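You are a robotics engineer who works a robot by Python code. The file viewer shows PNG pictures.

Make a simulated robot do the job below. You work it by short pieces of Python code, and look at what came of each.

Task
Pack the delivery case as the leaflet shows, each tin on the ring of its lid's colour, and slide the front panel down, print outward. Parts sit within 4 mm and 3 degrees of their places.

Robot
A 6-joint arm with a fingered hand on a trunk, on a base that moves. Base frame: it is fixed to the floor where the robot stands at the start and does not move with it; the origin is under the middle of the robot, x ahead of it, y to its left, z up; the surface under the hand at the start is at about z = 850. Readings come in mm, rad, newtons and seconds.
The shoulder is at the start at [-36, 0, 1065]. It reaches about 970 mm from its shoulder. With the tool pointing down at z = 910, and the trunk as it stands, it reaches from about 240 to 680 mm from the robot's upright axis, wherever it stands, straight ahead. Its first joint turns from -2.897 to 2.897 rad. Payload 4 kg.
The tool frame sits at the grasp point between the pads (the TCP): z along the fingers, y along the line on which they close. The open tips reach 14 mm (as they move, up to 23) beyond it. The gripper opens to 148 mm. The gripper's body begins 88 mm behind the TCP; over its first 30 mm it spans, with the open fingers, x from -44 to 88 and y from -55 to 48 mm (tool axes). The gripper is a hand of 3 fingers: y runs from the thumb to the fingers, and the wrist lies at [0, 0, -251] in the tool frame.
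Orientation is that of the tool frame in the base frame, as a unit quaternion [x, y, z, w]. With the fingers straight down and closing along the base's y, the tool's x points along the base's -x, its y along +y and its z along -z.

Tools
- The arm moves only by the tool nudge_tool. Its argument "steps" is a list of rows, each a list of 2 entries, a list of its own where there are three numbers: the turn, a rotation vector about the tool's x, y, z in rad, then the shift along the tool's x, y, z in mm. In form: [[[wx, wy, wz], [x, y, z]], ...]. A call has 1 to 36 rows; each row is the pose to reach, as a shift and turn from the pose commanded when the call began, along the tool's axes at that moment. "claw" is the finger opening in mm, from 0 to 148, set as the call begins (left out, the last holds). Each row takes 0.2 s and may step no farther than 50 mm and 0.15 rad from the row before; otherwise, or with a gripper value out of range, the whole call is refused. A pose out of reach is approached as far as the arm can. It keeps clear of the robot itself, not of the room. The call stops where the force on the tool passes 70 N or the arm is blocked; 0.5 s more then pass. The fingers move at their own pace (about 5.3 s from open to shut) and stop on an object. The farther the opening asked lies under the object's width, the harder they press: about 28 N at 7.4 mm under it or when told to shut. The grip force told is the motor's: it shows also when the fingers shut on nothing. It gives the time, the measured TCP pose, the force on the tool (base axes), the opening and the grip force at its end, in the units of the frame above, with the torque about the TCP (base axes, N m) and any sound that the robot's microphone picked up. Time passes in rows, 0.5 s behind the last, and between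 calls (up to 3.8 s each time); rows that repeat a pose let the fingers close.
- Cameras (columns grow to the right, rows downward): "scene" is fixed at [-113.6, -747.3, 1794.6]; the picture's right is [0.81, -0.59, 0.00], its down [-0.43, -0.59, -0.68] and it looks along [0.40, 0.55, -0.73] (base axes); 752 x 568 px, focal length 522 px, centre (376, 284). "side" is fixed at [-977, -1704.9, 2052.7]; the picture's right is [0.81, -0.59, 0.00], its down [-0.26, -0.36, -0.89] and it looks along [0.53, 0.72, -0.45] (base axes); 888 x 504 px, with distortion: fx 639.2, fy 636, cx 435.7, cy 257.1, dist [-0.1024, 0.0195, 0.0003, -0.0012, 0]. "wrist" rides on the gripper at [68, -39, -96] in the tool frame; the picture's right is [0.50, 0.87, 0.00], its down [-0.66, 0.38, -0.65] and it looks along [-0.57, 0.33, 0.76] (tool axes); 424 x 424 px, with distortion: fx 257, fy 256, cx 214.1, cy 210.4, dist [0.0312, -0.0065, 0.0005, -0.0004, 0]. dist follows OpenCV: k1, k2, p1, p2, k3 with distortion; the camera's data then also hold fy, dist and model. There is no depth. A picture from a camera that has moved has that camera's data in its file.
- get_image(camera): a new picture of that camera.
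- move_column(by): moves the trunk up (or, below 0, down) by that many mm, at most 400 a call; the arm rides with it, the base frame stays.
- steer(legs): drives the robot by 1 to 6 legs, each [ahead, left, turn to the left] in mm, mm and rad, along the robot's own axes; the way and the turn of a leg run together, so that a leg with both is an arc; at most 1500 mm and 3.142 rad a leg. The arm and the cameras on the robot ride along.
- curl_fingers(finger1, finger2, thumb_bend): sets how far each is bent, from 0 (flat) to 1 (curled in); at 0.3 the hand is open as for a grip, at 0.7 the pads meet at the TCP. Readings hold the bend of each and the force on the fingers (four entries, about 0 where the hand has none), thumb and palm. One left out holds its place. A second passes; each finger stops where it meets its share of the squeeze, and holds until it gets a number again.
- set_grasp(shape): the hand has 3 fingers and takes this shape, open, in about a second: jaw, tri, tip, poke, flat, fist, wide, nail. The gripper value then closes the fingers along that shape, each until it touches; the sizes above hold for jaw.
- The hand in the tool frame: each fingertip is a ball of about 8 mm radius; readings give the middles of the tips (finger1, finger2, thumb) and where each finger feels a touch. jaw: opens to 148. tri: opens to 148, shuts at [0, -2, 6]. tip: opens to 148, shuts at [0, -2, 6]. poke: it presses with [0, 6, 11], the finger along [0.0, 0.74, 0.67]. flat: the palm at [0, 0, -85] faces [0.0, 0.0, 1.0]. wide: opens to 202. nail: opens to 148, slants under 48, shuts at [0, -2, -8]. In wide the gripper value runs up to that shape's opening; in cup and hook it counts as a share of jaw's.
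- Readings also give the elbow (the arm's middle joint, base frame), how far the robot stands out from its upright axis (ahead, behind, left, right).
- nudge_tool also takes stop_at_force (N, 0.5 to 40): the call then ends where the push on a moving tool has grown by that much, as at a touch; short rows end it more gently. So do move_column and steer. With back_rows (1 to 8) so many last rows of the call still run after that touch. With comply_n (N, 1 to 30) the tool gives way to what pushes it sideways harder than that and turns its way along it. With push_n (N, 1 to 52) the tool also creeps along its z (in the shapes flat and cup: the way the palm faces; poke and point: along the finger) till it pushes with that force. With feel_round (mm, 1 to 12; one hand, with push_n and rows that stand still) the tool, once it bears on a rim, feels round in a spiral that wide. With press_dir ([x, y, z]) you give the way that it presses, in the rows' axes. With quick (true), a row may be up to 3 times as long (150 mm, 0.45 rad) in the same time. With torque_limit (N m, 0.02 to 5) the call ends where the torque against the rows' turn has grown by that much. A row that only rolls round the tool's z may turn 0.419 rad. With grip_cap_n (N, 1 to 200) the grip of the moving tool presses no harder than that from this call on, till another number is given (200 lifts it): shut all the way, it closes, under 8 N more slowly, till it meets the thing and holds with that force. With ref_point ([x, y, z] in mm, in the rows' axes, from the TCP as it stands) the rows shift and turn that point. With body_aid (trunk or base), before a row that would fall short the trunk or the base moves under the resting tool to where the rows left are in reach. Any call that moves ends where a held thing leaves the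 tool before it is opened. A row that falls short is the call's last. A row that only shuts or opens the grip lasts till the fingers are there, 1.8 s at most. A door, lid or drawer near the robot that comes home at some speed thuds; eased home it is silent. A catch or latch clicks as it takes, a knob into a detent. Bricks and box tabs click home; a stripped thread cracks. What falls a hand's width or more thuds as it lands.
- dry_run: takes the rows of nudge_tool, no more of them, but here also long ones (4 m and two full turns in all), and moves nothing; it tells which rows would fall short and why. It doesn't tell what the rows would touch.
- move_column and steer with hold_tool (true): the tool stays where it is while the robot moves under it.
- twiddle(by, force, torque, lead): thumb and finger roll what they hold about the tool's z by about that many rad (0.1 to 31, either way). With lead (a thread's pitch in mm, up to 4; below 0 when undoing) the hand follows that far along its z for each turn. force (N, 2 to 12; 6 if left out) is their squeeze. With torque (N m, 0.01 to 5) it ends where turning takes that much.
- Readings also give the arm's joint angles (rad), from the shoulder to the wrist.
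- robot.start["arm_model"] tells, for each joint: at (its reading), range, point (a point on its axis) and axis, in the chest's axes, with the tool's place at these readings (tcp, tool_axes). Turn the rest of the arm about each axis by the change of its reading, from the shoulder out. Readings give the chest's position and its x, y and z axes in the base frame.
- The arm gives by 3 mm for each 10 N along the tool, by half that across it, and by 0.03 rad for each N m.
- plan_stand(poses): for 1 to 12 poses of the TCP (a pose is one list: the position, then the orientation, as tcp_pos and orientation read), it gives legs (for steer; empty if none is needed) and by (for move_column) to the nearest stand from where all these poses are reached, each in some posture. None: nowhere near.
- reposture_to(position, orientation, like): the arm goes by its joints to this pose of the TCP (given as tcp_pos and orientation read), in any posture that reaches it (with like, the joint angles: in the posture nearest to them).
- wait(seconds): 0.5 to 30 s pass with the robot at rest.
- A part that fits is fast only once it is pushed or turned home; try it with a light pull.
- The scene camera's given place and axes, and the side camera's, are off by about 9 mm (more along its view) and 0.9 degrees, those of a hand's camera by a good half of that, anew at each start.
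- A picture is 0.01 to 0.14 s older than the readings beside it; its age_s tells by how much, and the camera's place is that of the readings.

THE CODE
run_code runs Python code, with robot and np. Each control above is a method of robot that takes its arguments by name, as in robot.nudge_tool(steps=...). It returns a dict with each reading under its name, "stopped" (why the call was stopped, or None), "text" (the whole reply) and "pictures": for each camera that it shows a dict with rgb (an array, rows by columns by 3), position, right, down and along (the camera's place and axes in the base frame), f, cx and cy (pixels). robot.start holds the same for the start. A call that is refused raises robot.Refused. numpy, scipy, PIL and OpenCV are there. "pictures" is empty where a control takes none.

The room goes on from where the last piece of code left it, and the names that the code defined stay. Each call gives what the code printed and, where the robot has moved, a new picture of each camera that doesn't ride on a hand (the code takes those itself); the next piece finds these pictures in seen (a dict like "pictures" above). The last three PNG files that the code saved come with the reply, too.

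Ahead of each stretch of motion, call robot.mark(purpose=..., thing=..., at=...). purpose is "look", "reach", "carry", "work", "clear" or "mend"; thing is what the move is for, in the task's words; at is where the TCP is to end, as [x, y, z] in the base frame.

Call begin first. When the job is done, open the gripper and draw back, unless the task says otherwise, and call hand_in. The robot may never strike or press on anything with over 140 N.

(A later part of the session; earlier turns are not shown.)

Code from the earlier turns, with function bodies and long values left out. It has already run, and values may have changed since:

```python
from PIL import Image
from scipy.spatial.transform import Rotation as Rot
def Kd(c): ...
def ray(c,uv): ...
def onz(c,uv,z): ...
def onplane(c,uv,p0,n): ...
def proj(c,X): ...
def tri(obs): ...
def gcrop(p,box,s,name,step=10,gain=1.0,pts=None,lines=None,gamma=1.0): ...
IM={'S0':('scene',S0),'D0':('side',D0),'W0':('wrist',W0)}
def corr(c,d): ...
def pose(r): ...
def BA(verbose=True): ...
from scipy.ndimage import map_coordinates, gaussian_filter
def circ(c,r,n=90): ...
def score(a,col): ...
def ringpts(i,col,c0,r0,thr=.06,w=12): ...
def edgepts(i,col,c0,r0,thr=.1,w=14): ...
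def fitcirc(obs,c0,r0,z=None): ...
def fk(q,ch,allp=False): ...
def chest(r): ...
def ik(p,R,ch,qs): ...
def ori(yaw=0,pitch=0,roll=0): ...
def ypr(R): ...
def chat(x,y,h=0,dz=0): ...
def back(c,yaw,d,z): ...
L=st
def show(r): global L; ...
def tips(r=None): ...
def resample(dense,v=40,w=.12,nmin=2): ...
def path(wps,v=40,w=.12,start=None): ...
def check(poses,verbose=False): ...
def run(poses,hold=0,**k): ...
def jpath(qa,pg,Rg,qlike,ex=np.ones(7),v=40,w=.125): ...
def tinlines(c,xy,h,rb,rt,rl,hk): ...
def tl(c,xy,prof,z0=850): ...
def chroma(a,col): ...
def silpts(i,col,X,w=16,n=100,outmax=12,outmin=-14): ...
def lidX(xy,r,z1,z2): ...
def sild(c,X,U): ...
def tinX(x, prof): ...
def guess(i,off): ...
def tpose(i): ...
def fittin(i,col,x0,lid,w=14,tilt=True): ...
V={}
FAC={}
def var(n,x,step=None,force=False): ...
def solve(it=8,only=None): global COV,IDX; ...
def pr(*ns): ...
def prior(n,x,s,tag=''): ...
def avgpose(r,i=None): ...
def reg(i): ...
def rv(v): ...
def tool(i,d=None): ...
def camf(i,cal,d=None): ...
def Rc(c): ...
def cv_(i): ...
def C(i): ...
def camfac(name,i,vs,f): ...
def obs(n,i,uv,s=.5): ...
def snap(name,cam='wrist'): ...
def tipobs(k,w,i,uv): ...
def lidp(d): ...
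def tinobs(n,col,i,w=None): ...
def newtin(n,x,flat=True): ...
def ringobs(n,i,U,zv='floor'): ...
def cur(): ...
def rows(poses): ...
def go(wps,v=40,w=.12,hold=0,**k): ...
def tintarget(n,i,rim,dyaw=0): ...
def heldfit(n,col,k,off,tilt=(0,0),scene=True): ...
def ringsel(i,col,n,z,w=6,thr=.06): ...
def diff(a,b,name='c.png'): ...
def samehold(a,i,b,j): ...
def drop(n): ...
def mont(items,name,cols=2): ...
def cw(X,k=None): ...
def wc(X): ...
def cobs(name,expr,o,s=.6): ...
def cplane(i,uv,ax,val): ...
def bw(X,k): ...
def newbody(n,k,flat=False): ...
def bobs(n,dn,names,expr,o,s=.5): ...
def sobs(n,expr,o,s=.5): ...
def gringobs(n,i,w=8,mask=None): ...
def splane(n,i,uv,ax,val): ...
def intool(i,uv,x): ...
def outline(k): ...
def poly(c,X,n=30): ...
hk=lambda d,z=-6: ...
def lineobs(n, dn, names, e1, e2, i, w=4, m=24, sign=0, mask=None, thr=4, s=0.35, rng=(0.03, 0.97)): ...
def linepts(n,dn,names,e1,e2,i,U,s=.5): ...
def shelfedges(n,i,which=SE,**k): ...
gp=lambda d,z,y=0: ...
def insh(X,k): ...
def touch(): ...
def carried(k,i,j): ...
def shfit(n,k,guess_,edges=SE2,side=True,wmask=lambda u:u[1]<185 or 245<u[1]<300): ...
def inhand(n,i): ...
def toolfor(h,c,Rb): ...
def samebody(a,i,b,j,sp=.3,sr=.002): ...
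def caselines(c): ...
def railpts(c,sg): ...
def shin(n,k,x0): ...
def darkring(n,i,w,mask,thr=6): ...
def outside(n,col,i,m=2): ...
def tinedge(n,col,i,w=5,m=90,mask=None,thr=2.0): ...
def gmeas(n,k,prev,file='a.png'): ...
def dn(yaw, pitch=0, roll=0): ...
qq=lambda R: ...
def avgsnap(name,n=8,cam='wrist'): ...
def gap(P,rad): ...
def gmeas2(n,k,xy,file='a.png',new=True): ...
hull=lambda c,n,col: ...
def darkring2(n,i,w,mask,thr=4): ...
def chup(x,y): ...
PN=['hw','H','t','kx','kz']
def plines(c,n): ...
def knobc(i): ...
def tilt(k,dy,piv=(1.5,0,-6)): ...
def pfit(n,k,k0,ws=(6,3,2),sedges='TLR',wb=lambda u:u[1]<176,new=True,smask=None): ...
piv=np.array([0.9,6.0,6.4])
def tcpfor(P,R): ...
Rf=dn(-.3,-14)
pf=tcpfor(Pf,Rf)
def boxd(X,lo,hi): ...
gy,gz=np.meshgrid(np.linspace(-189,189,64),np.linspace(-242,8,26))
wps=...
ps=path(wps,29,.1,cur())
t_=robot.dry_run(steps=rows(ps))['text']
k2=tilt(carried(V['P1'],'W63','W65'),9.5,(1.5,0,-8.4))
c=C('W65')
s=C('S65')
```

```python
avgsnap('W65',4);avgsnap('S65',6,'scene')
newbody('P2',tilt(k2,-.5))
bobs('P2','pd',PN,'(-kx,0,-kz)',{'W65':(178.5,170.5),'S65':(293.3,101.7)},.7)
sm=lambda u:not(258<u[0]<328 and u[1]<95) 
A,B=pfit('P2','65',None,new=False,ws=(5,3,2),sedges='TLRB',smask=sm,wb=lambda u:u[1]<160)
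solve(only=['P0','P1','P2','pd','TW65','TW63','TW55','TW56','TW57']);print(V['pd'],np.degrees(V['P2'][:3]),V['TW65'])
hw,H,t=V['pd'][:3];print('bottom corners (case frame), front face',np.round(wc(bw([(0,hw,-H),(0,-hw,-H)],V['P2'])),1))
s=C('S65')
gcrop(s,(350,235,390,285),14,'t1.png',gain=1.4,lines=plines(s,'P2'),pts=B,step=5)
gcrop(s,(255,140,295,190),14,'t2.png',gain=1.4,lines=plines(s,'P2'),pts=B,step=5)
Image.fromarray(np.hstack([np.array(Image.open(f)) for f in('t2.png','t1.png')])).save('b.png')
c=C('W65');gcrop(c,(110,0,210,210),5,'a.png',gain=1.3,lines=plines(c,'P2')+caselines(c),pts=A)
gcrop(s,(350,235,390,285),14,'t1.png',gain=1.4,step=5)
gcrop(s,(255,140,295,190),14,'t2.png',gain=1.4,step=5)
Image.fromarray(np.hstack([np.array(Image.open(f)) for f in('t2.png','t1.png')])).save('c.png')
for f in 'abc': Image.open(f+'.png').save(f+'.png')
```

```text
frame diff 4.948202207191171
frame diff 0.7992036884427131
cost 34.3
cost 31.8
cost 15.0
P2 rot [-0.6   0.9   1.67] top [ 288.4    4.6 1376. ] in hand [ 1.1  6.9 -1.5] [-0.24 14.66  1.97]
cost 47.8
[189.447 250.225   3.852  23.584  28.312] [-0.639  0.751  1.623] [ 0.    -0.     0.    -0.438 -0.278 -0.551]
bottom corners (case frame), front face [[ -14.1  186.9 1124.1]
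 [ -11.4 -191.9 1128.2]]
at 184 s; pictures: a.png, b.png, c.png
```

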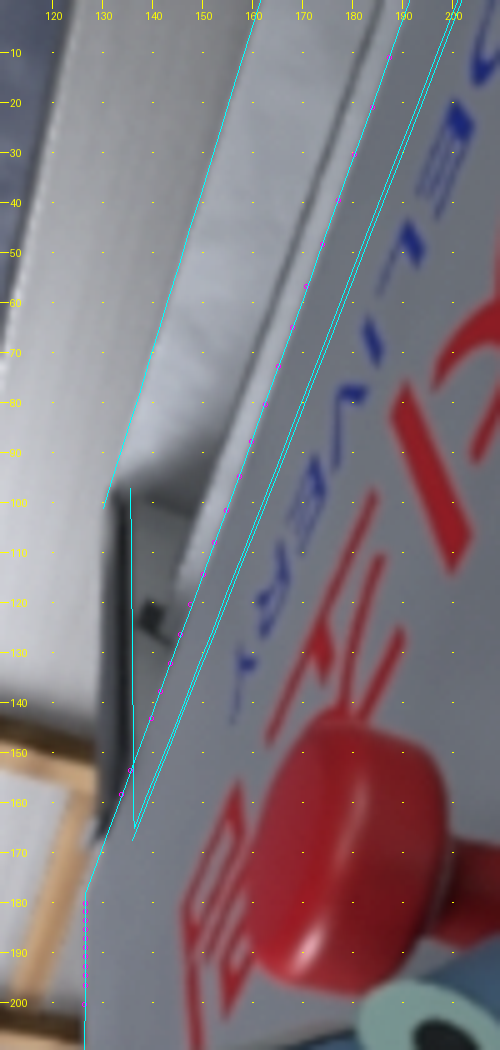

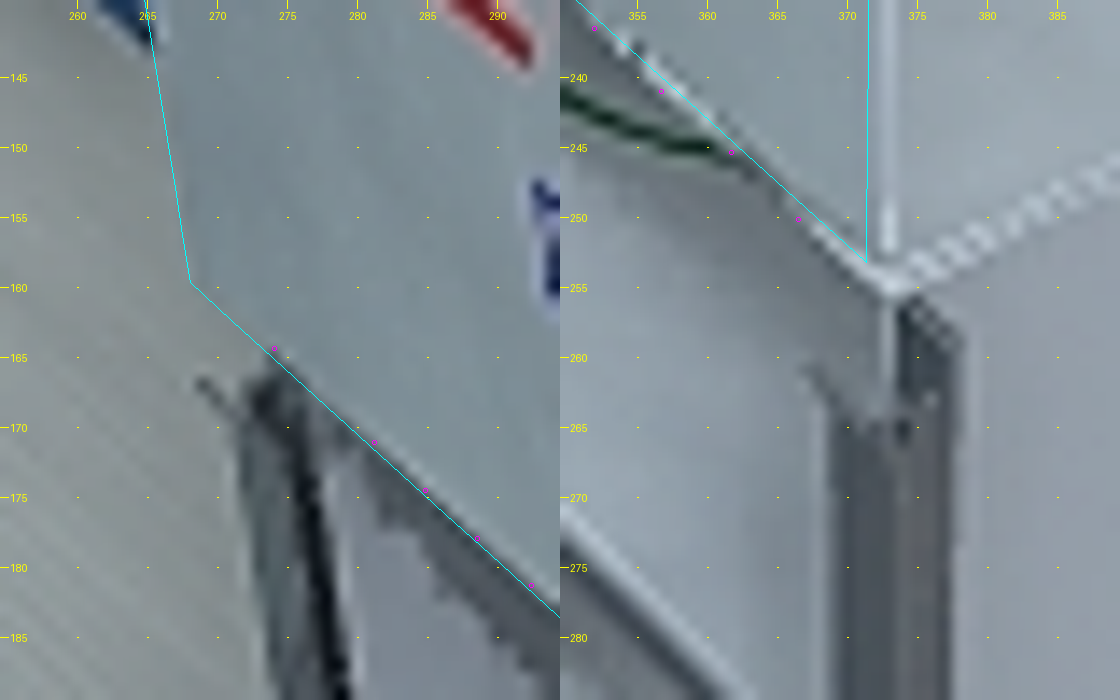

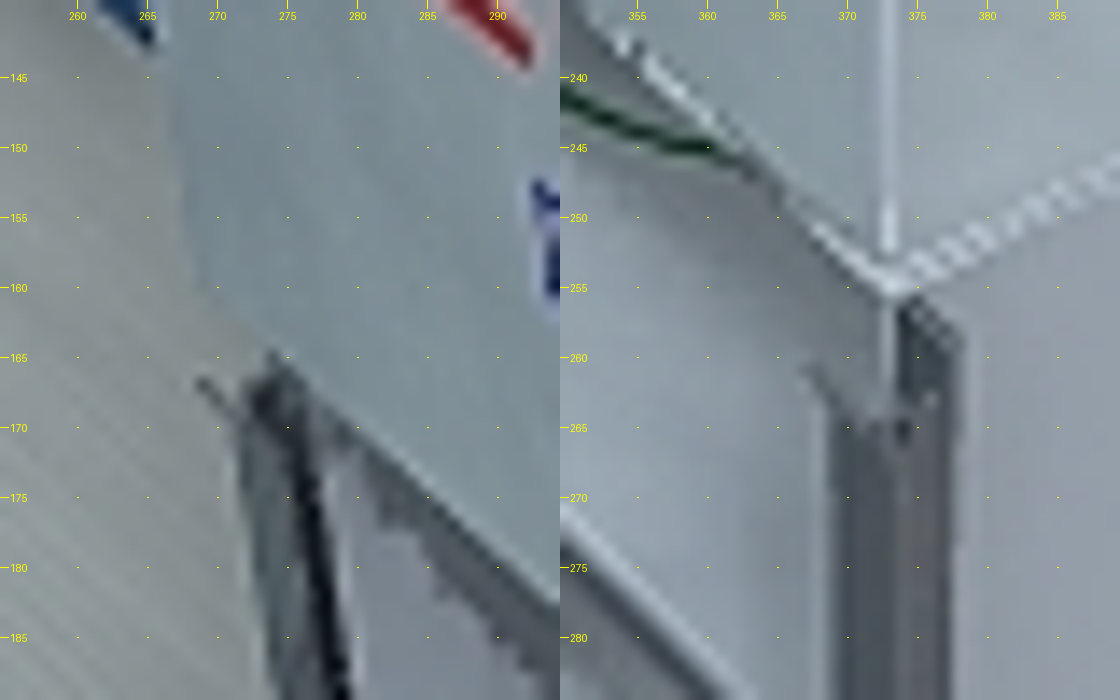

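```python
s=C('S65');d=C('D65');c=C('W65')
gcrop(s,(360,118,385,143),16,'t1.png',gain=1.3,step=5,lines=plines(s,'P2'));gcrop(s,(240,32,265,57),16,'t2.png',gain=1.3,step=5,lines=plines(s,'P2'));gcrop(c,(113,340,138,365),16,'t3.png',gain=1.3,step=5,lines=plines(c,'P2'))
Image.fromarray(np.hstack([np.array(Image.open(f)) for f in('t2.png','t1.png','t3.png')])).save('a.png')
gcrop(d,(400,135,490,310),7,'b.png',gain=1.4,lines=plines(d,'P2')+caselines(d))
g=s['rgb'].astype(float).mean(2)
for v in(135,160,200,240): print(v,np.round(g[v,368:378]))
print(proj(s,bw([(x,-hw,-z) for z in(10,60,140,220) for x in(0,3)],V['P2'])))
print('mouth, left post in W55')
for uv in[(276,335.5),(281.5,348),(289,346.5),(289.5,342),(284,343),(294,340)]: print(uv,cplane('W55',uv,2,1106),cplane('W55',uv,0,-8))
print('scene');
for uv in[(268.3,166.5),(271.3,169.5),(367,260.5),(378,258),(374,265.5)]: print(uv,cplane('S65',uv,2,1106))
print(wc(tri([(C('W55'),(281.5,348)),(s,(268.3,166.5))])[0]))
print(Rot.from_matrix(tool('W65')[1]@dn(0).T).as_euler('ZYX',degrees=True))
```

```text
135 [105. 104. 104. 102. 103. 136. 109.  78.  85.  85.]
160 [100. 100. 101.  99. 105. 116. 116. 115. 115. 116.]
200 [106. 105. 104. 103. 108. 125. 111. 108. 107. 105.]
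240 [107. 106. 107. 105. 112. 128. 114. 115. 116. 117.]
[[372.385 135.064]
 [373.985 134.437]
 [372.141 163.83 ]
 [373.671 163.186]
 [371.792 204.886]
 [373.221 204.225]
 [371.487 240.826]
 [372.828 240.156]]
mouth, left post in W55
(276, 335.5) [   3.2  194.9 1106. ] [  -8.   175.7 1124.5]
(281.5, 348) [ -13.5  189.3 1106. ] [  -8.   199.7 1095.7]
(289, 346.5) [ -16.   176.7 1106. ] [  -8.   191.2 1090.9]
(289.5, 342) [ -11.7  174.4 1106. ] [  -8.   180.8 1099.2]
(284, 343) [  -9.7  183.6 1106. ] [  -8.   186.6 1102.9]
(294, 340) [ -12.1  166.7 1106. ] [  -8.   173.7 1098.4]
scene
(268.3, 166.5) [ -15.6  188.5 1106. ]
(271.3, 169.5) [ -15.9  174.4 1106. ]
(367, 260.5) [ -15.7 -184.1 1106. ]
(378, 258) [   4.7 -191.1 1106. ]
(374, 265.5) [ -13.1 -202.3 1106. ]
[ -13.87   190.354 1104.807]
[ -0.225 -13.775  -0.124]
at 184 s; pictures: t3.png, a.png, b.png
```

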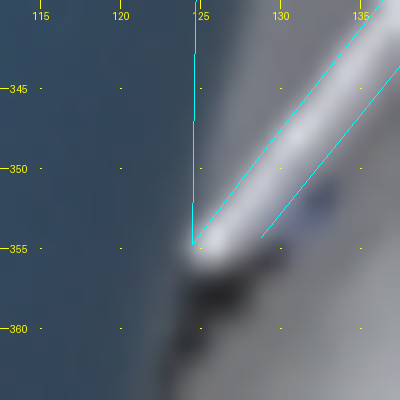

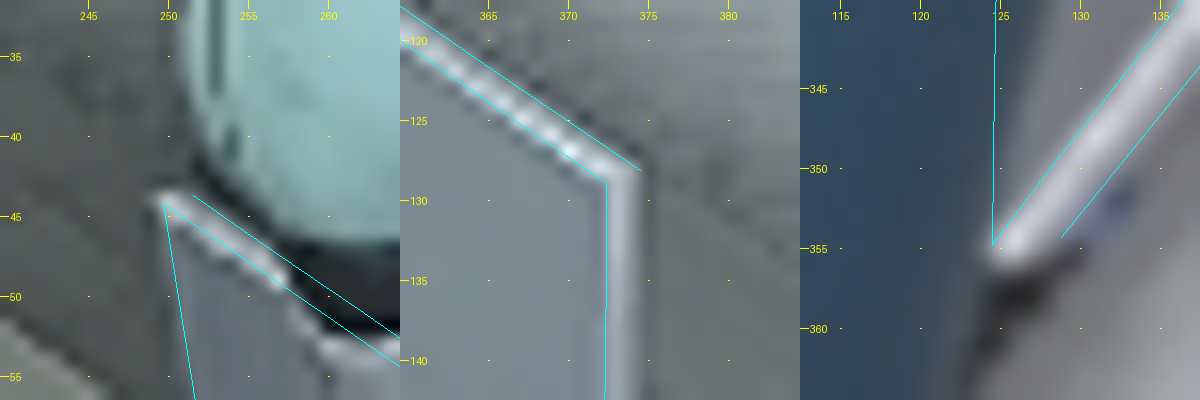

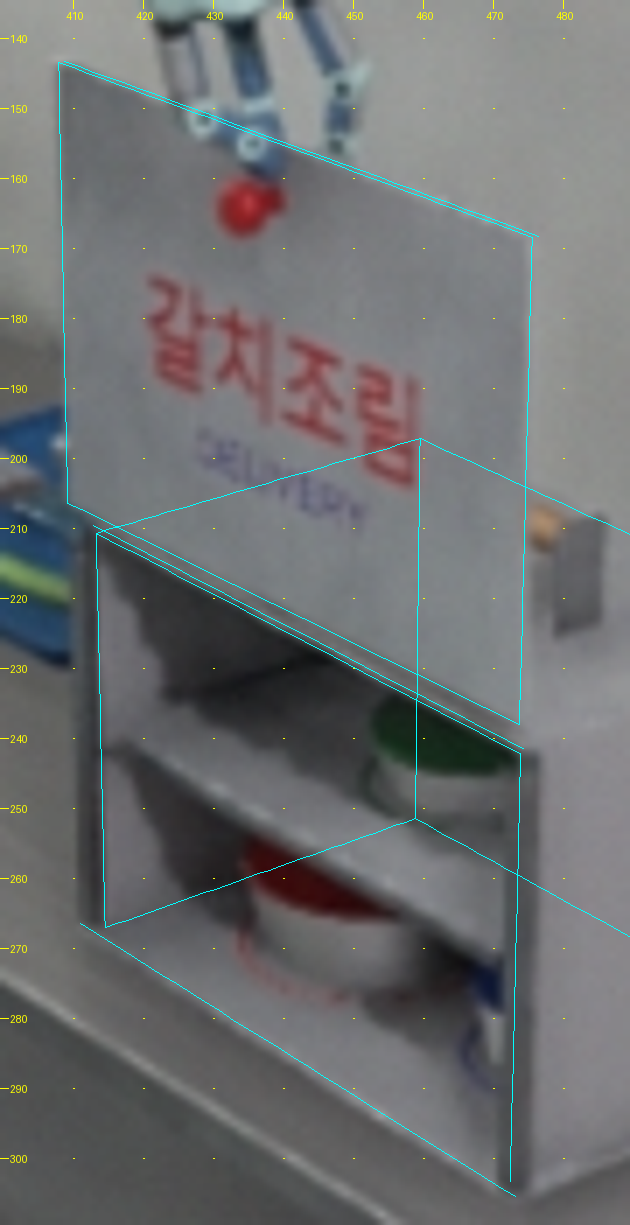

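```python
def ridge(c,A,B,w=2.5,m=20,rng=(.05,.9),sg=1,mask=None):
    g=gaussian_filter(c['rgb'].astype(float).mean(2),.5);U=[]
    for t in np.linspace(*rng,m):
        X=A+(B-A)*t;u=proj(c,X);tt=proj(c,X+(B-A)*.01)-u;tt/=np.linalg.norm(tt);nn=np.array([tt[1],-tt[0]]);dd=np.arange(-w-1.5,w+1.51,.1);uv=u+dd[:,None]*nn
        if mask and not mask(u): continue
        v=sg*map_coordinates(g,[uv[:,1],uv[:,0]],order=3);r=v[15:-15]-np.maximum(v[:-30],v[30:]);r2=v[15:-15]-(v[:-30]+v[30:])/2;k=r2.argmax()
        if r[k]>6: U.append(uv[k+15])
    return np.array(U)
FAC.pop(('P2(0,-hw,0)(0,-hw,-H)','S65'),None)
U=ridge(s,bw((1.9,-hw,0),V['P2']),bw((1.9,-hw,-H),V['P2']));print(np.round(U,1).tolist())
linepts('P2','pd',PN,'(t/2,-hw+.4,0)','(t/2,-hw+.4,-H)','S65',U,.3*np.sqrt(len(U)/3))
bobs('P2','pd',PN,'(0,hw,0)',{'S65':(249.4,44.2)},.6);bobs('P2','pd',PN,'(0,-hw,0)',{'S65':(372.3,128.9),'W65':(124,355.5)},.6)
newbody('CB',np.r_[0,0,V['case'][2],V['case'][:2],0]);CN=['hw','dep','zt','hp','xf','t','zr']
def casereg(i):
    return np.concatenate([lineobs('CB','cd',CN,'(xf,hp,857)','(xf,-hp,857)',i,w=3,m=40,thr=3),lineobs('CB','cd',CN,'(0,-hw,857)','(0,-hw,zt)',i,w=2,m=24,rng=(.1,.75),thr=3)])
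Uc=casereg('W65')
solve(only=['P0','P1','P2','pd','TW65','TW63','TW55','TW56','TW57']);print(V['pd'],np.degrees(V['P2'][:3]),V['TW65'],len(Uc))
hw,H,t=V['pd'][:3];print('bottom corners mid-plane',np.round(wc(bw([(t/2,hw,-H),(t/2,-hw,-H)],V['P2'])),1),'top',np.round(wc(bw([(t/2,0,0)],V['P2'])),1))
print(tool('W65')[0],avgpose(L)[0])
```

```text
[[373.2, 136.2], [373.0, 168.0], [373.0, 174.0], [372.8, 179.9], [372.9, 185.7], [372.9, 191.4], [373.0, 196.9], [372.9, 202.4], [372.9, 207.7], [372.9, 213.0], [373.0, 218.1], [373.0, 223.2], [373.0, 228.2], [373.0, 233.1], [373.0, 237.9], [372.9, 242.6]]
cost 56.8
[189.733 251.108   3.864  23.55   28.378] [-0.688  0.663  1.621] [ 0.     0.     0.001 -0.244 -0.051 -0.722] 43
bottom corners mid-plane [[ -11.8  187.2 1123. ]
 [  -9.1 -192.2 1127.5]] top [[  -7.5    0.5 1376.4]]
[ 282.375    3.893 1372.845] [ 283.001    4.325 1373.341]
at 184 s; pictures: none, as the robot has not moved
```

```python
p,R=cur();P=p+R@piv
R1=rv(np.radians([.6,0,-.4]))@R
def pose_at(dx,dz,f=1):
    Rr=rv(np.radians([.6*f,0,-.4*f]))@R;return (P+[dx,0,dz]-Rr@piv,Rr)
ps=[pose_at(1.2,-2,.3),pose_at(2.8,-5,.7),pose_at(4,-8,1),pose_at(4.2,-11),pose_at(4.2,-14),pose_at(4.2,-17),pose_at(4.2,-20.5),pose_at(4.2,-24),pose_at(4.3,-28),pose_at(4.5,-32),pose_at(4.7,-37),pose_at(4.8,-42),pose_at(4.8,-47),pose_at(4.8,-52),pose_at(4.8,-57),pose_at(4.8,-60)]
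run(ps,stop_at_force=3.5)
snap('W66');snap('S66','scene');snap('D66','side')
s=C('S66');c=C('W66')
gcrop(s,(350,235,390,295),14,'t1.png',gain=1.4,step=5)
gcrop(s,(255,140,295,200),14,'t2.png',gain=1.4,step=5)
A_=np.hstack([np.array(Image.open(f)) for f in('t2.png','t1.png')])
gcrop(C('D66'),(400,150,490,310),6,'c.png',gain=1.4)
gcrop(c,(100,60,210,210),6,'a.png',gain=1.3);Image.fromarray(A_).save('b.png')
```

```text
t 188.0 stop None p [ 288.6    3.9 1313. ] ypr [   2.19   75.7  -176.99] F [0.4, -0.4, -4.2] T [-0.01, 0.02, 0.04]
 gap 10.3 ff 6.5 fingers bend [0.6, 0.59, 0.7] forces [4.0, 3.2, 0.0, 0.1, 7.2, 0.0] tips [[20.1, 13.7, 8.8], [-21.7, 14.2, 9.0], [0.0, -2.5, 4.1]]
 q [1.189, 0.099, 0.0, 1.48, 0.307, 1.449, -1.185] base [40.8, 387.2, 0.01] chest [5.2, 390.5, 1167.1]
  {'touch': [[19.6, 7.4, 6.9], [-23.0, 8.4, 6.8], [0.6, 4.2, 5.3]], "joints allow a turn about the tool's z of": [4.189, -1.745]}
at 188 s; pictures: scene, side, c.png, a.png, b.png
```

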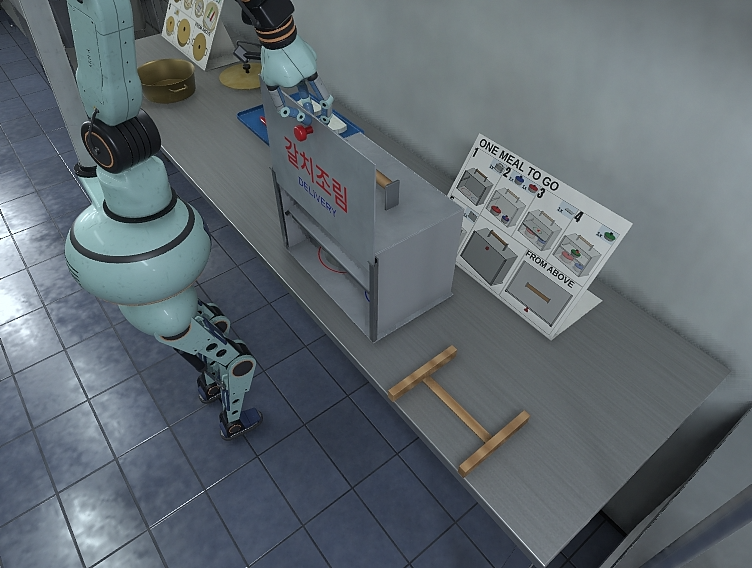

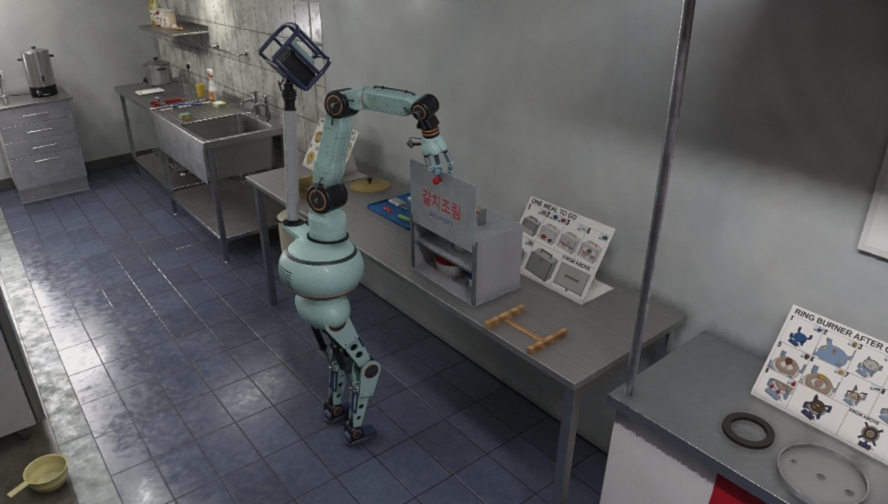

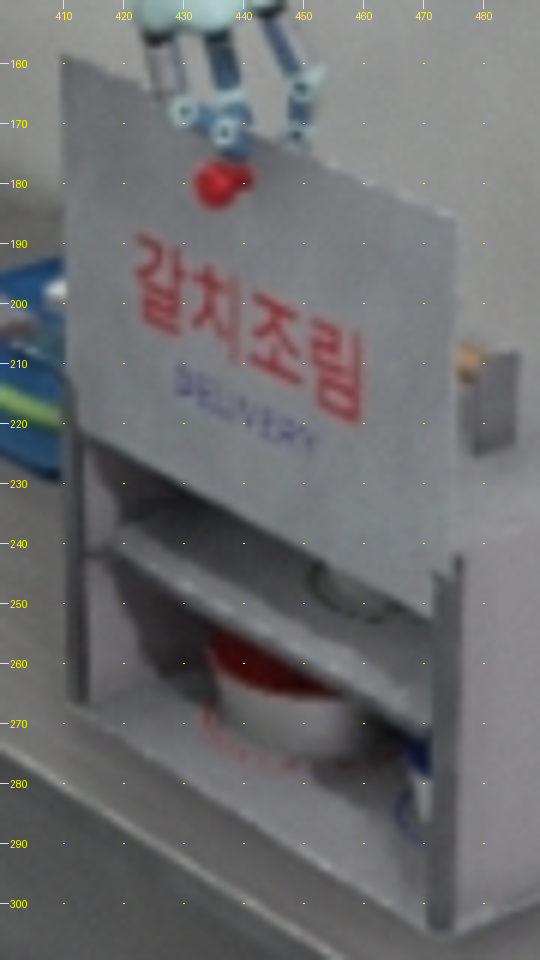

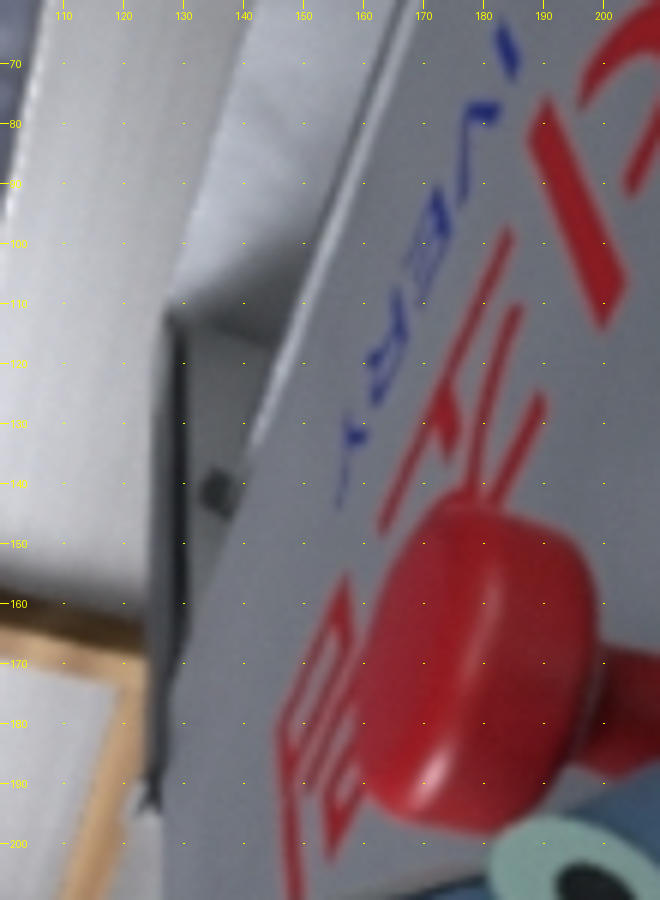

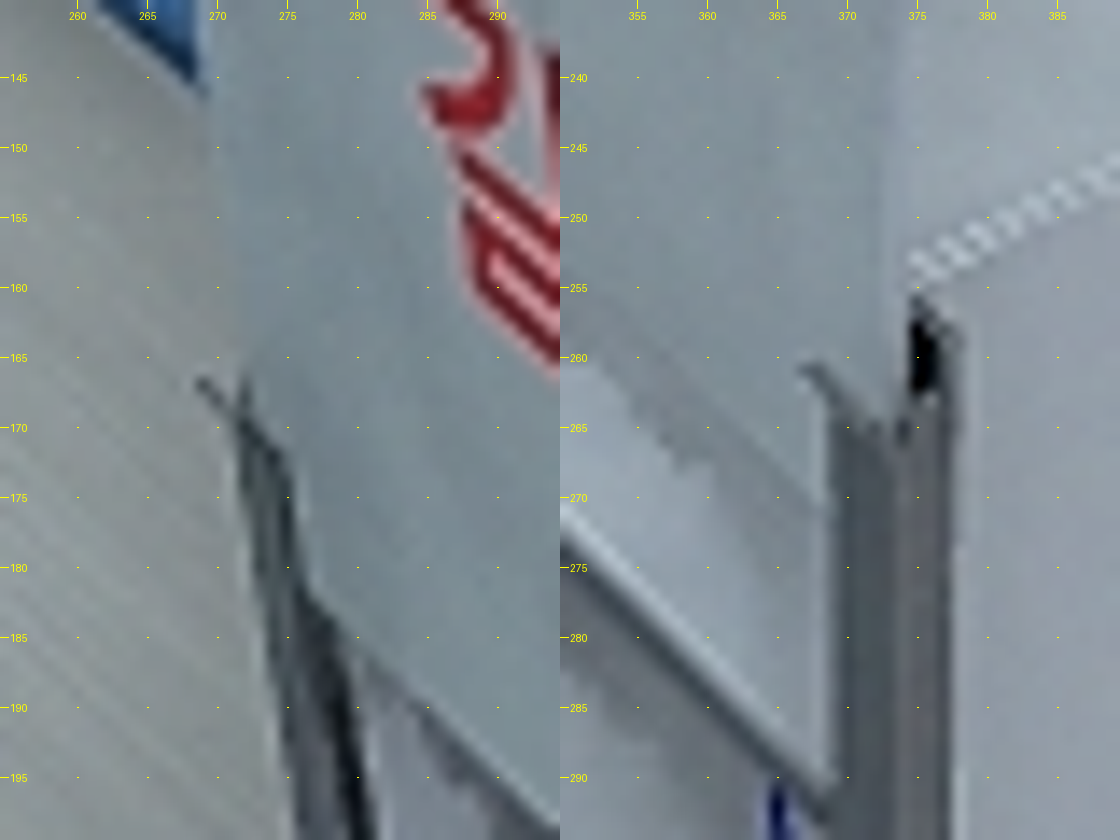

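```python
newbody('P3',carried(V['P2'],'W65','W66'));samebody('P2','W65','P3','W66',.3,.004)
Uc=casereg('W66')
A,B=pfit('P3','66',None,new=False,ws=(3,2),sedges='T',smask=lambda u:u[0]>338,wb=lambda u:u[1]<160)
hw,H,t=V['pd'][:3];top=wc(bw((t/2,0,0),V['P3']));print('bottom',np.round(wc(bw([(t/2,hw,-H),(t/2,-hw,-H)],V['P3'])),1),'top',np.round(top,1))
p,R=cur();T=tips();print(p,T)
dz=1108.3+8+3.5-(p+np.array(L['fingertips'])[:2]@R.T)[:,2].min();dx=-3-top[0];dy=-top[1];print(dx,dy,dz)
assert abs(dx)<3 and abs(dy)<3
n_=24;ps=[(p+[dx*min(1,k/6),dy*min(1,k/6),dz*k/n_],R) for k in range(1,n_+1)]
run(ps,stop_at_force=4)
snap('W67');snap('S67','scene');snap('D67','side')
gcrop(C('W67'),(0,0,424,424),3,'a.png',step=20,gain=1.2)
gcrop(C('S67'),(255,130,400,350),5,'b.png',gain=1.3)
```

```text
cost 33.7
cost 41.3
P3 rot [0.67 0.72 1.6 ] top [ 293.8    6.  1315.7] in hand [ 1.4  6.6 -2. ] [ 0.23 14.99  2.3 ]
bottom [[  -6.4  194.  1066.9]
 [  -3.9 -185.5 1062.4]] top [  -2.     1.3 1315.7]
[ 287.922    4.793 1312.123] [[ 304.301   23.869 1308.114]
 [ 304.307  -17.93  1307.501]
 [ 287.19     3.977 1308.41 ]]
-0.9998956923452602 -1.2743315257092238 -186.8206766144126
t 196.3 stop stopped in row 24: the force on the tool changed by as much as was asked; the commanded pose now lies on the row's line, as far along as the tool got p [ 287.5    3.5 1125.6] ypr [   2.24   75.69 -177.03] F [4.8, -1.0, -1.4] T [0.0, -0.01, 0.02]
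 gap 12.0 ff 3.8 fingers bend [0.6, 0.59, 0.68] forces [3.0, 3.0, 0.0, 0.0, 1.1, 0.0] tips [[21.5, 12.3, 9.6], [-23.2, 12.2, 9.2], [-0.3, -2.9, -0.9]]
 q [1.162, 0.194, 0.0, 1.906, 0.375, 0.946, -1.344] base [40.9, 387.2, 0.01] chest [5.9, 388.7, 1168.7]
  {'touch': [[20.8, 5.9, 7.7], [-23.2, 7.0, 9.0], [0.1, 3.8, 1.1]], "joints allow a turn about the tool's z of": [4.363, -1.571], 'stopped in row 24': "the force on the tool changed by as much as was asked; the commanded pose now lies on the row's line, as far along as the tool got"}
at 196 s; pictures: scene, side, a.png, b.png
```

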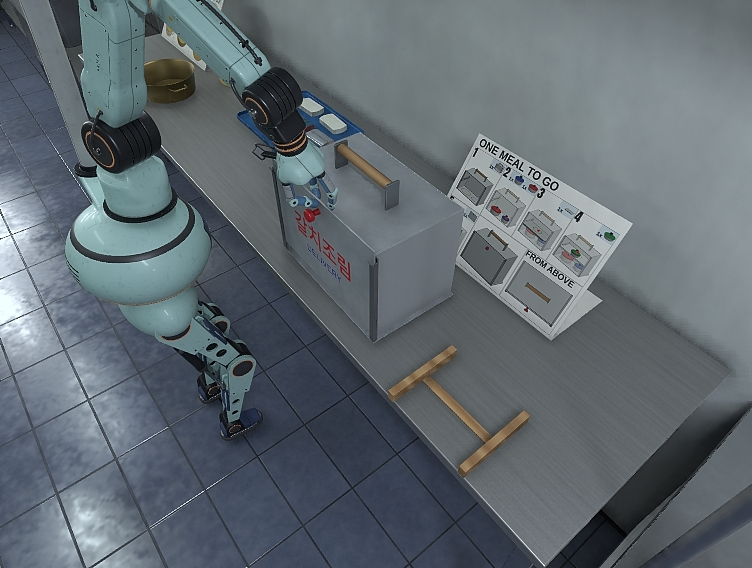

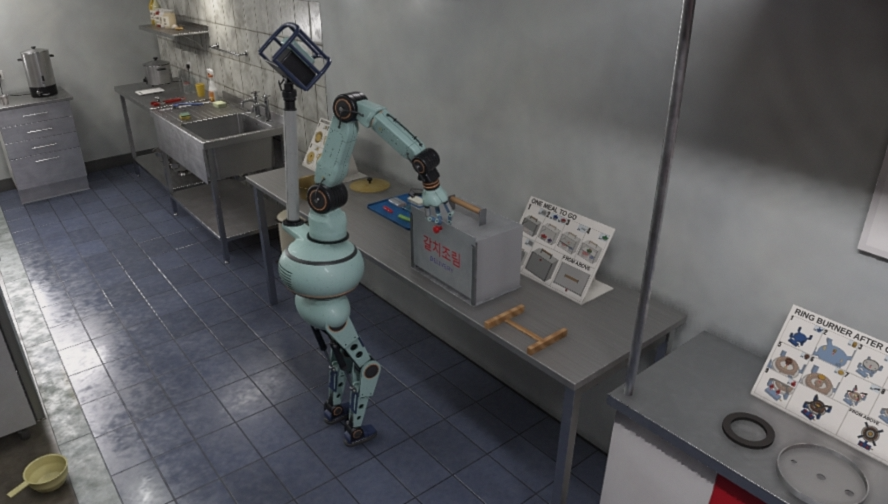

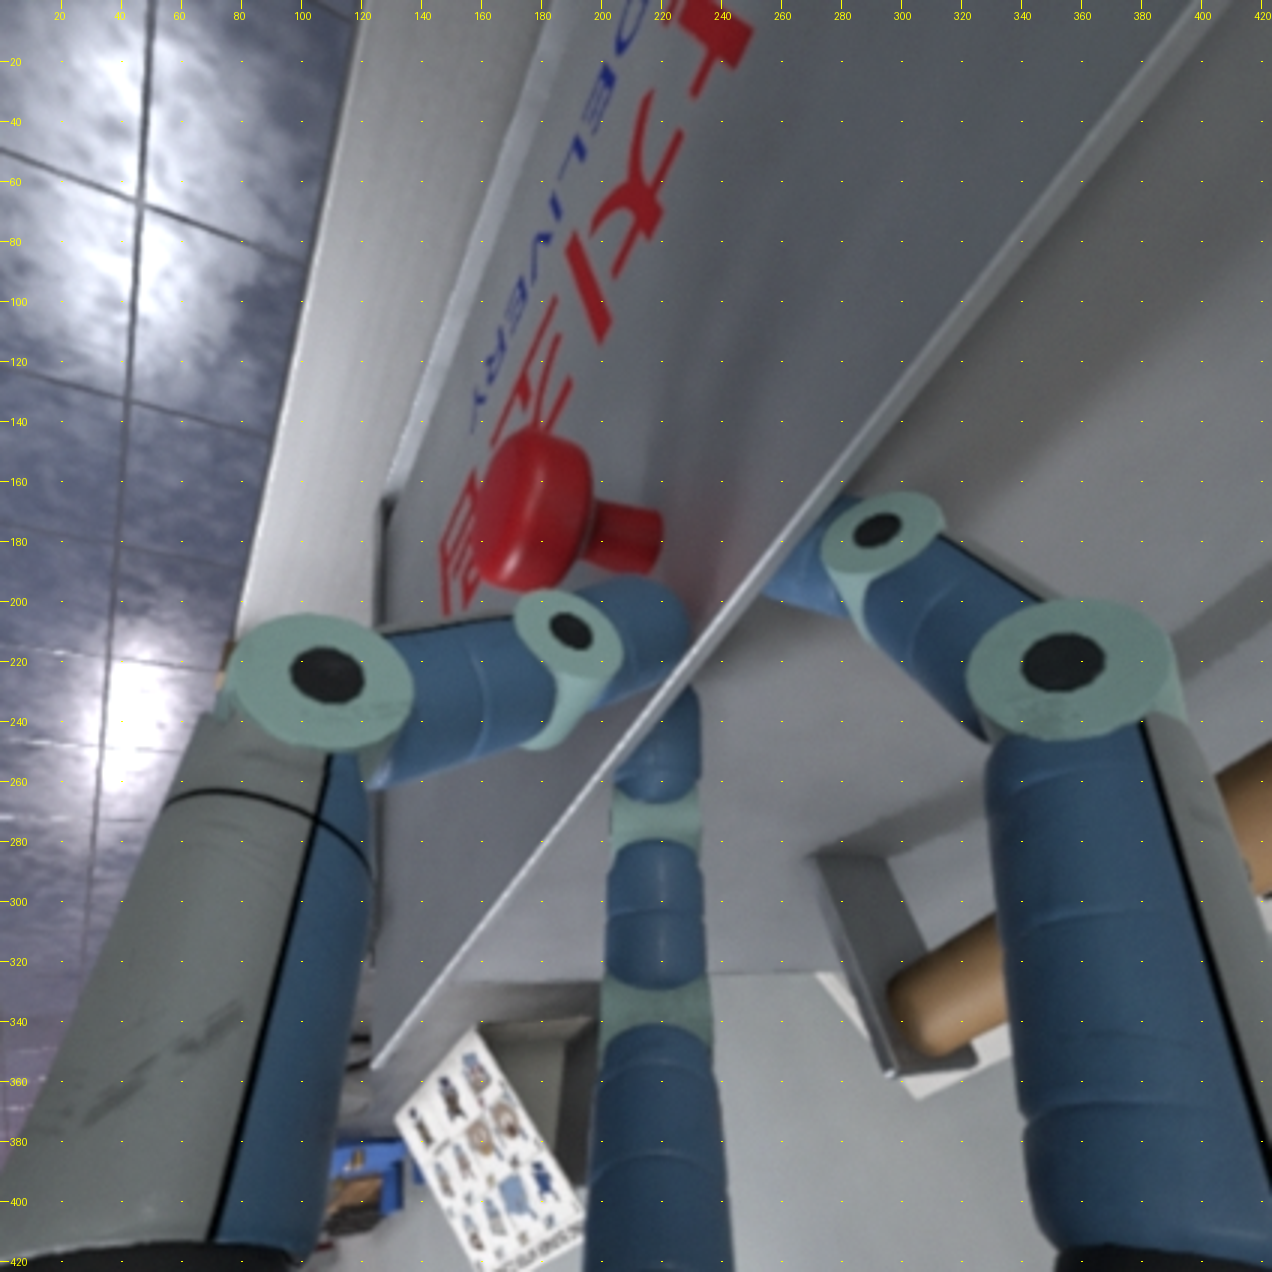

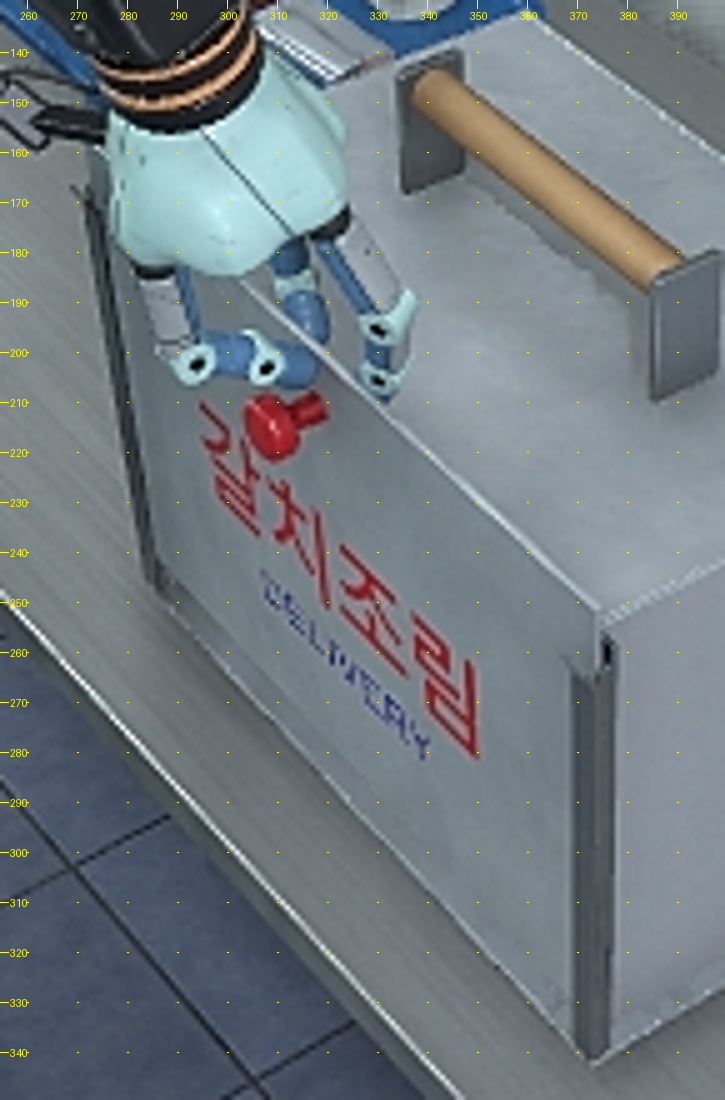

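```python
robot.mark(purpose='work',thing='front panel',at=[287.5,4.,1108.])
show(robot.curl_fingers(finger1=.18,finger2=.18,thumb_bend=.635));print(L['text'])
```

```text
t 197.6 stop None p [ 286.6    2.5 1125.3] ypr [   2.26   75.85 -177.  ] F [-0.4, 0.6, 1.1] T [0.0, 0.01, -0.01]
 gap 79.0 ff 0.0 fingers bend [0.3, 0.28, 0.63] forces [0.0, 0.0, 0.0, 0.0, 0.0, 0.0] tips [[71.0, 41.1, 4.2], [-74.1, 42.1, 4.3], [0.7, -21.1, 5.3]]
 q [1.164, 0.195, 0.0, 1.906, 0.374, 0.948, -1.346] base [40.8, 387.2, 0.01] chest [5.5, 389.5, 1165.1]
  {'mean force': [0.7, 0.0, -0.42]}
t: 197.6
tcp_pos: [286.6, 2.5, 1125.3]
orientation: [0.706, 0.697, 0.091, 0.083]
wrist_force: [-0.4, 0.6, 1.1]
mean force: [0.7, 0.0, -0.42]
wrist_torque: [0.0, 0.01, -0.01]
finger_gap: 79.0
finger_force: 0.0
shape: fingers
bend: [0.3, 0.28, 0.63]
finger forces: [0.0, 0.0, 0.0, 0.0, 0.0, 0.0]
fingertips: [[71.0, 41.1, 4.2], [-74.1, 42.1, 4.3], [0.7, -21.1, 5.3]]
joint angles: [1.164, 0.195, 0.0, 1.906, 0.374, 0.948, -1.346]
elbow: [106.2, 289.8, 1520.8]
trunk travel left (down, up): [-312.0, 5.0]
robot x, y, heading: [40.8, 387.2, 0.01]
stands out: [294.0, 260.0, 344.0, 477.0]
chest position: [5.5, 389.5, 1165.1]
chest axes: [[0.9969, 0.0109, -0.0774], [-0.011, 0.9999, 0.0], [0.0774, 0.0008, 0.997]]
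at 198 s; pictures: scene, side
```

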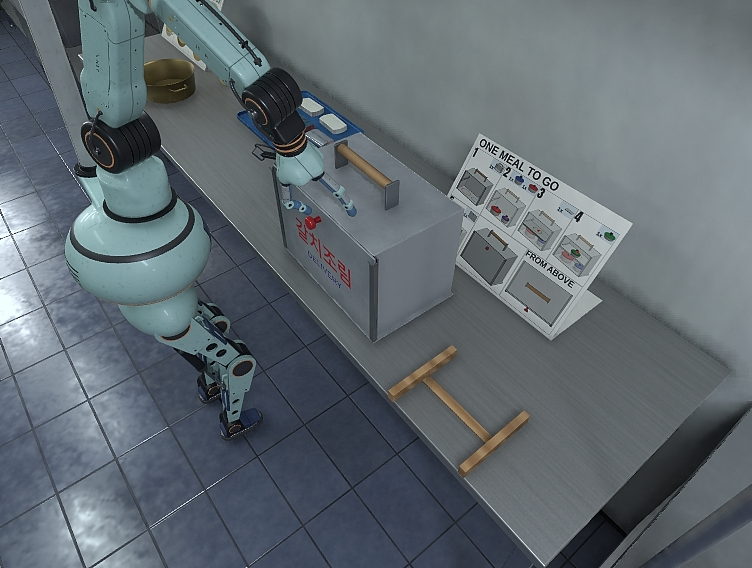

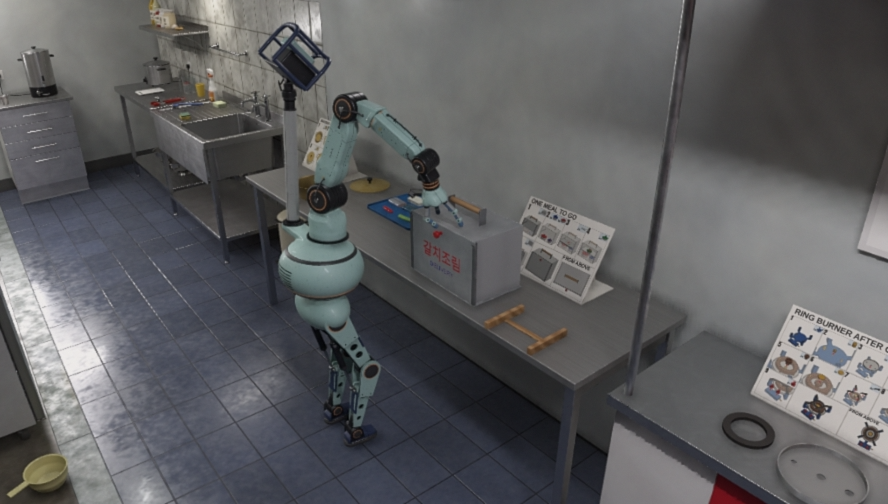

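```python
snap('W68');snap('S68','scene');snap('D68','side');avgsnap('W68',4)
kh=np.r_[0,0,V['case'][2],cw([-4.8,0,1107.8])]
c=C('W68');s=C('S68')
gcrop(c,(0,0,424,424),3,'a.png',step=20,gain=1.2,lines=plines(c,kh),pts=[proj(c,bw((-23.55,0,-28.4),kh))])
gcrop(s,(255,130,400,350),5,'b.png',gain=1.3,pts=[proj(s,bw((-23.55,0,-28.4),kh))])
print(knobc('W68'),proj(c,bw((-23.55,0,-28.4),kh)),proj(s,bw((-23.55,0,-28.4),kh)))
```

```text
frame diff 3.548313827578023
(array([182.19, 150.96]), np.int32(1767)) [175.529 145.741] [309.434 222.002]
at 198 s; pictures: a.png, b.png
```

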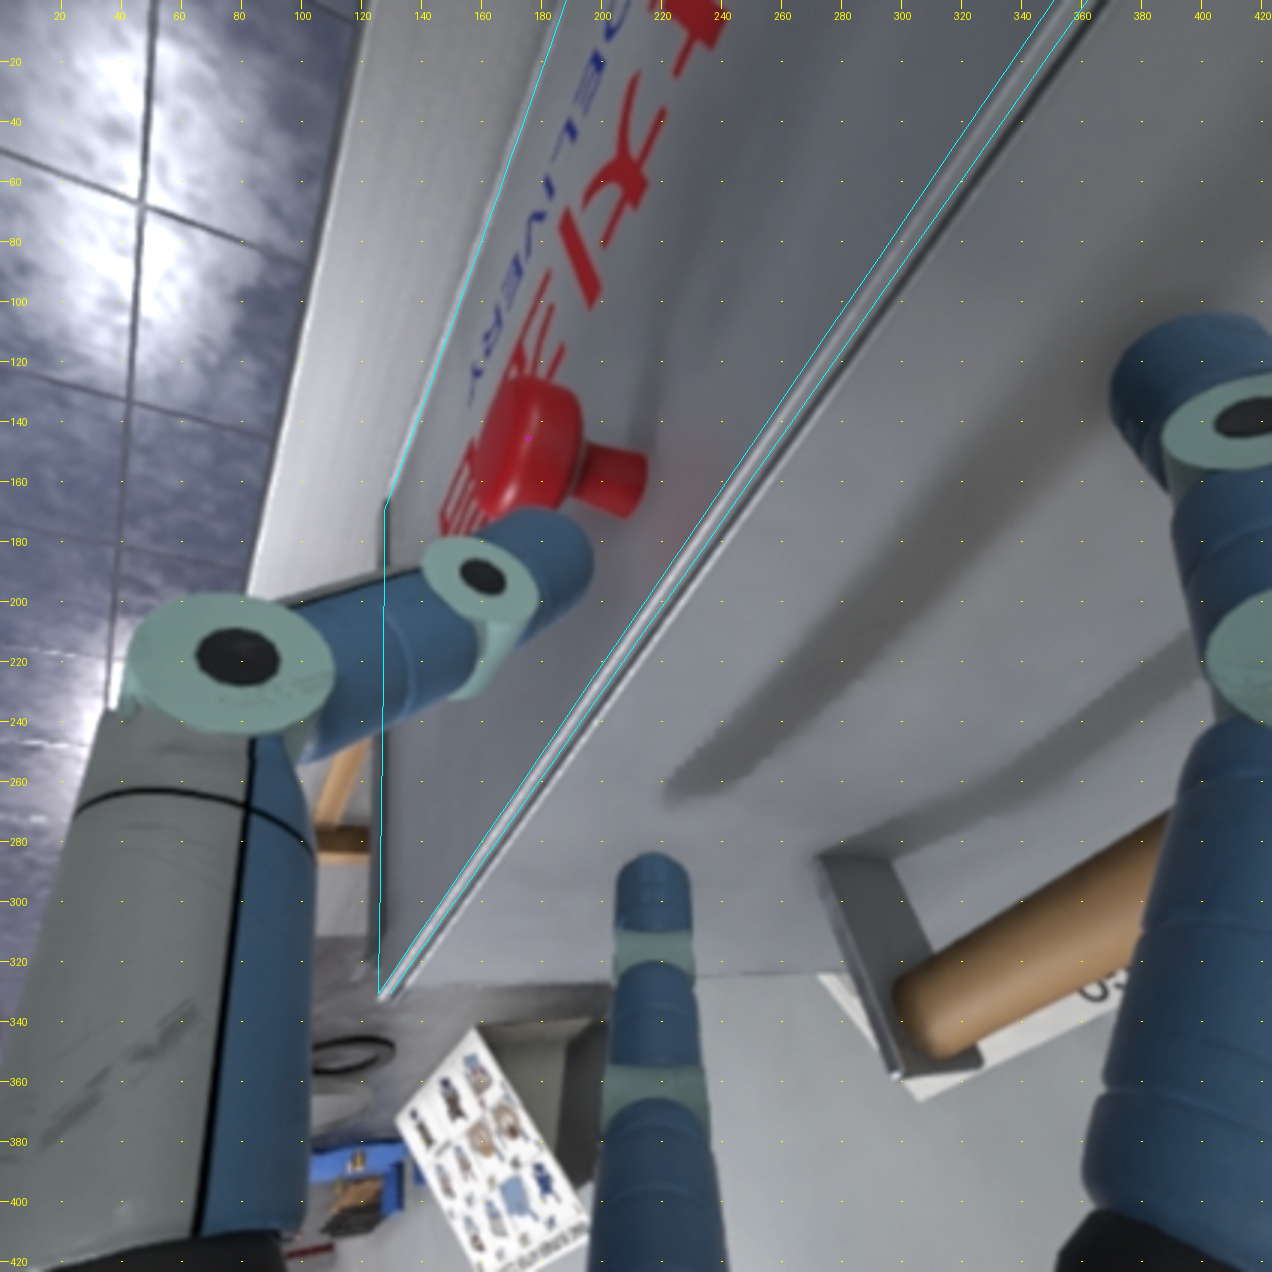

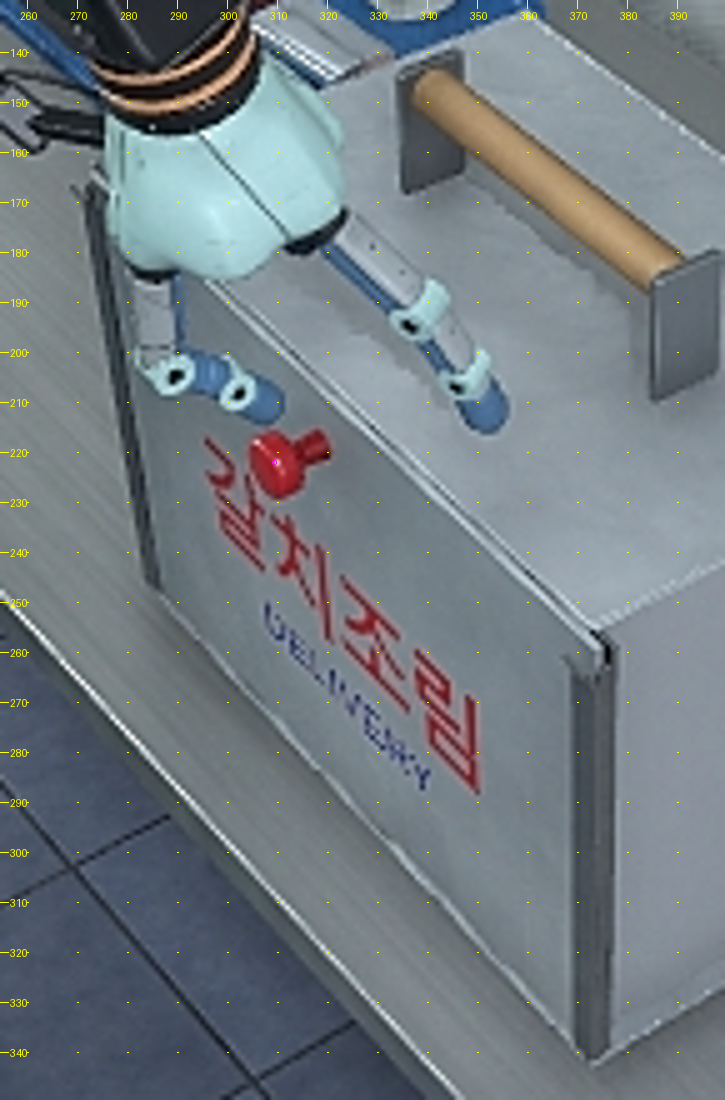

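```python
p,R=cur();kn=bw((-23.5,0,-28.4),kh);print(kn,p+R@[0,-21.3,5.8])
d=kn-(p+R@[0,-21.3,5.8]);dx,dy=np.clip(d[0]+1,-3,3),np.clip(d[1]-1,-3,3)
run([(p+[dx*min(1,z/8),dy*min(1,z/8),-z],R) for z in(4,8,12,14.5,16.5,18,19.5)],stop_at_force=5)
snap('W69');snap('S69','scene')
ims=[np.array(Image.fromarray(IM[i][1]['rgb'][190:280,285:390]).resize((630,540),Image.BICUBIC)) for i in('S68','S69')]
Image.fromarray(np.clip(np.hstack(ims)*1.3,0,255).astype(np.uint8)).save('a.png');print(L['text'])
```

```text
[ 269.464    4.257 1079.4  ] [ 267.54     2.235 1114.397]
t 199.6 stop None p [ 288.9    2.8 1106.1] ypr [   2.26   75.85 -177.  ] F [0.0, 1.0, 1.9] T [0.02, 0.05, 0.01]
 gap 89.7 ff 0.8 fingers bend [0.18, 0.17, 0.62] forces [0.0, 0.0, 0.0, 0.0, 1.8, 0.0] tips [[82.6, 48.4, -1.1], [-82.7, 47.6, -0.6], [0.1, -15.8, 0.2]]
 q [1.154, 0.22, 0.0, 1.934, 0.387, 0.897, -1.36] base [40.8, 387.2, 0.01] chest [5.5, 389.5, 1165.1]
  {'touch': [None, None, [-0.8, -18.9, 8.5]], "joints allow a turn about the tool's z of": [4.363, -1.571]}
t: 199.6
tcp_pos: [288.9, 2.8, 1106.1]
orientation: [0.706, 0.697, 0.091, 0.083]
wrist_force: [0.0, 1.0, 1.9]
wrist_torque: [0.02, 0.05, 0.01]
finger_gap: 89.7
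finger_force: 0.8
shape: fingers
bend: [0.18, 0.17, 0.62]
finger forces: [0.0, 0.0, 0.0, 0.0, 1.8, 0.0]
fingertips: [[82.6, 48.4, -1.1], [-82.7, 47.6, -0.6], [0.1, -15.8, 0.2]]
touch: [-, -, [-0.8, -18.9, 8.5]]
joint angles: [1.154, 0.22, 0.0, 1.934, 0.387, 0.897, -1.36]
elbow: [109.3, 283.6, 1517.4]
joints allow a turn about the tool's z of: [4.363, -1.571]
trunk travel left (down, up): [-312.0, 5.0]
robot x, y, heading: [40.8, 387.2, 0.01]
stands out: [302.0, 260.0, 344.0, 487.0]
chest position: [5.5, 389.5, 1165.1]
chest axes: [[0.9969, 0.0109, -0.0774], [-0.011, 0.9999, 0.0], [0.0774, 0.0009, 0.997]]
at 200 s; pictures: scene, side, a.png
```

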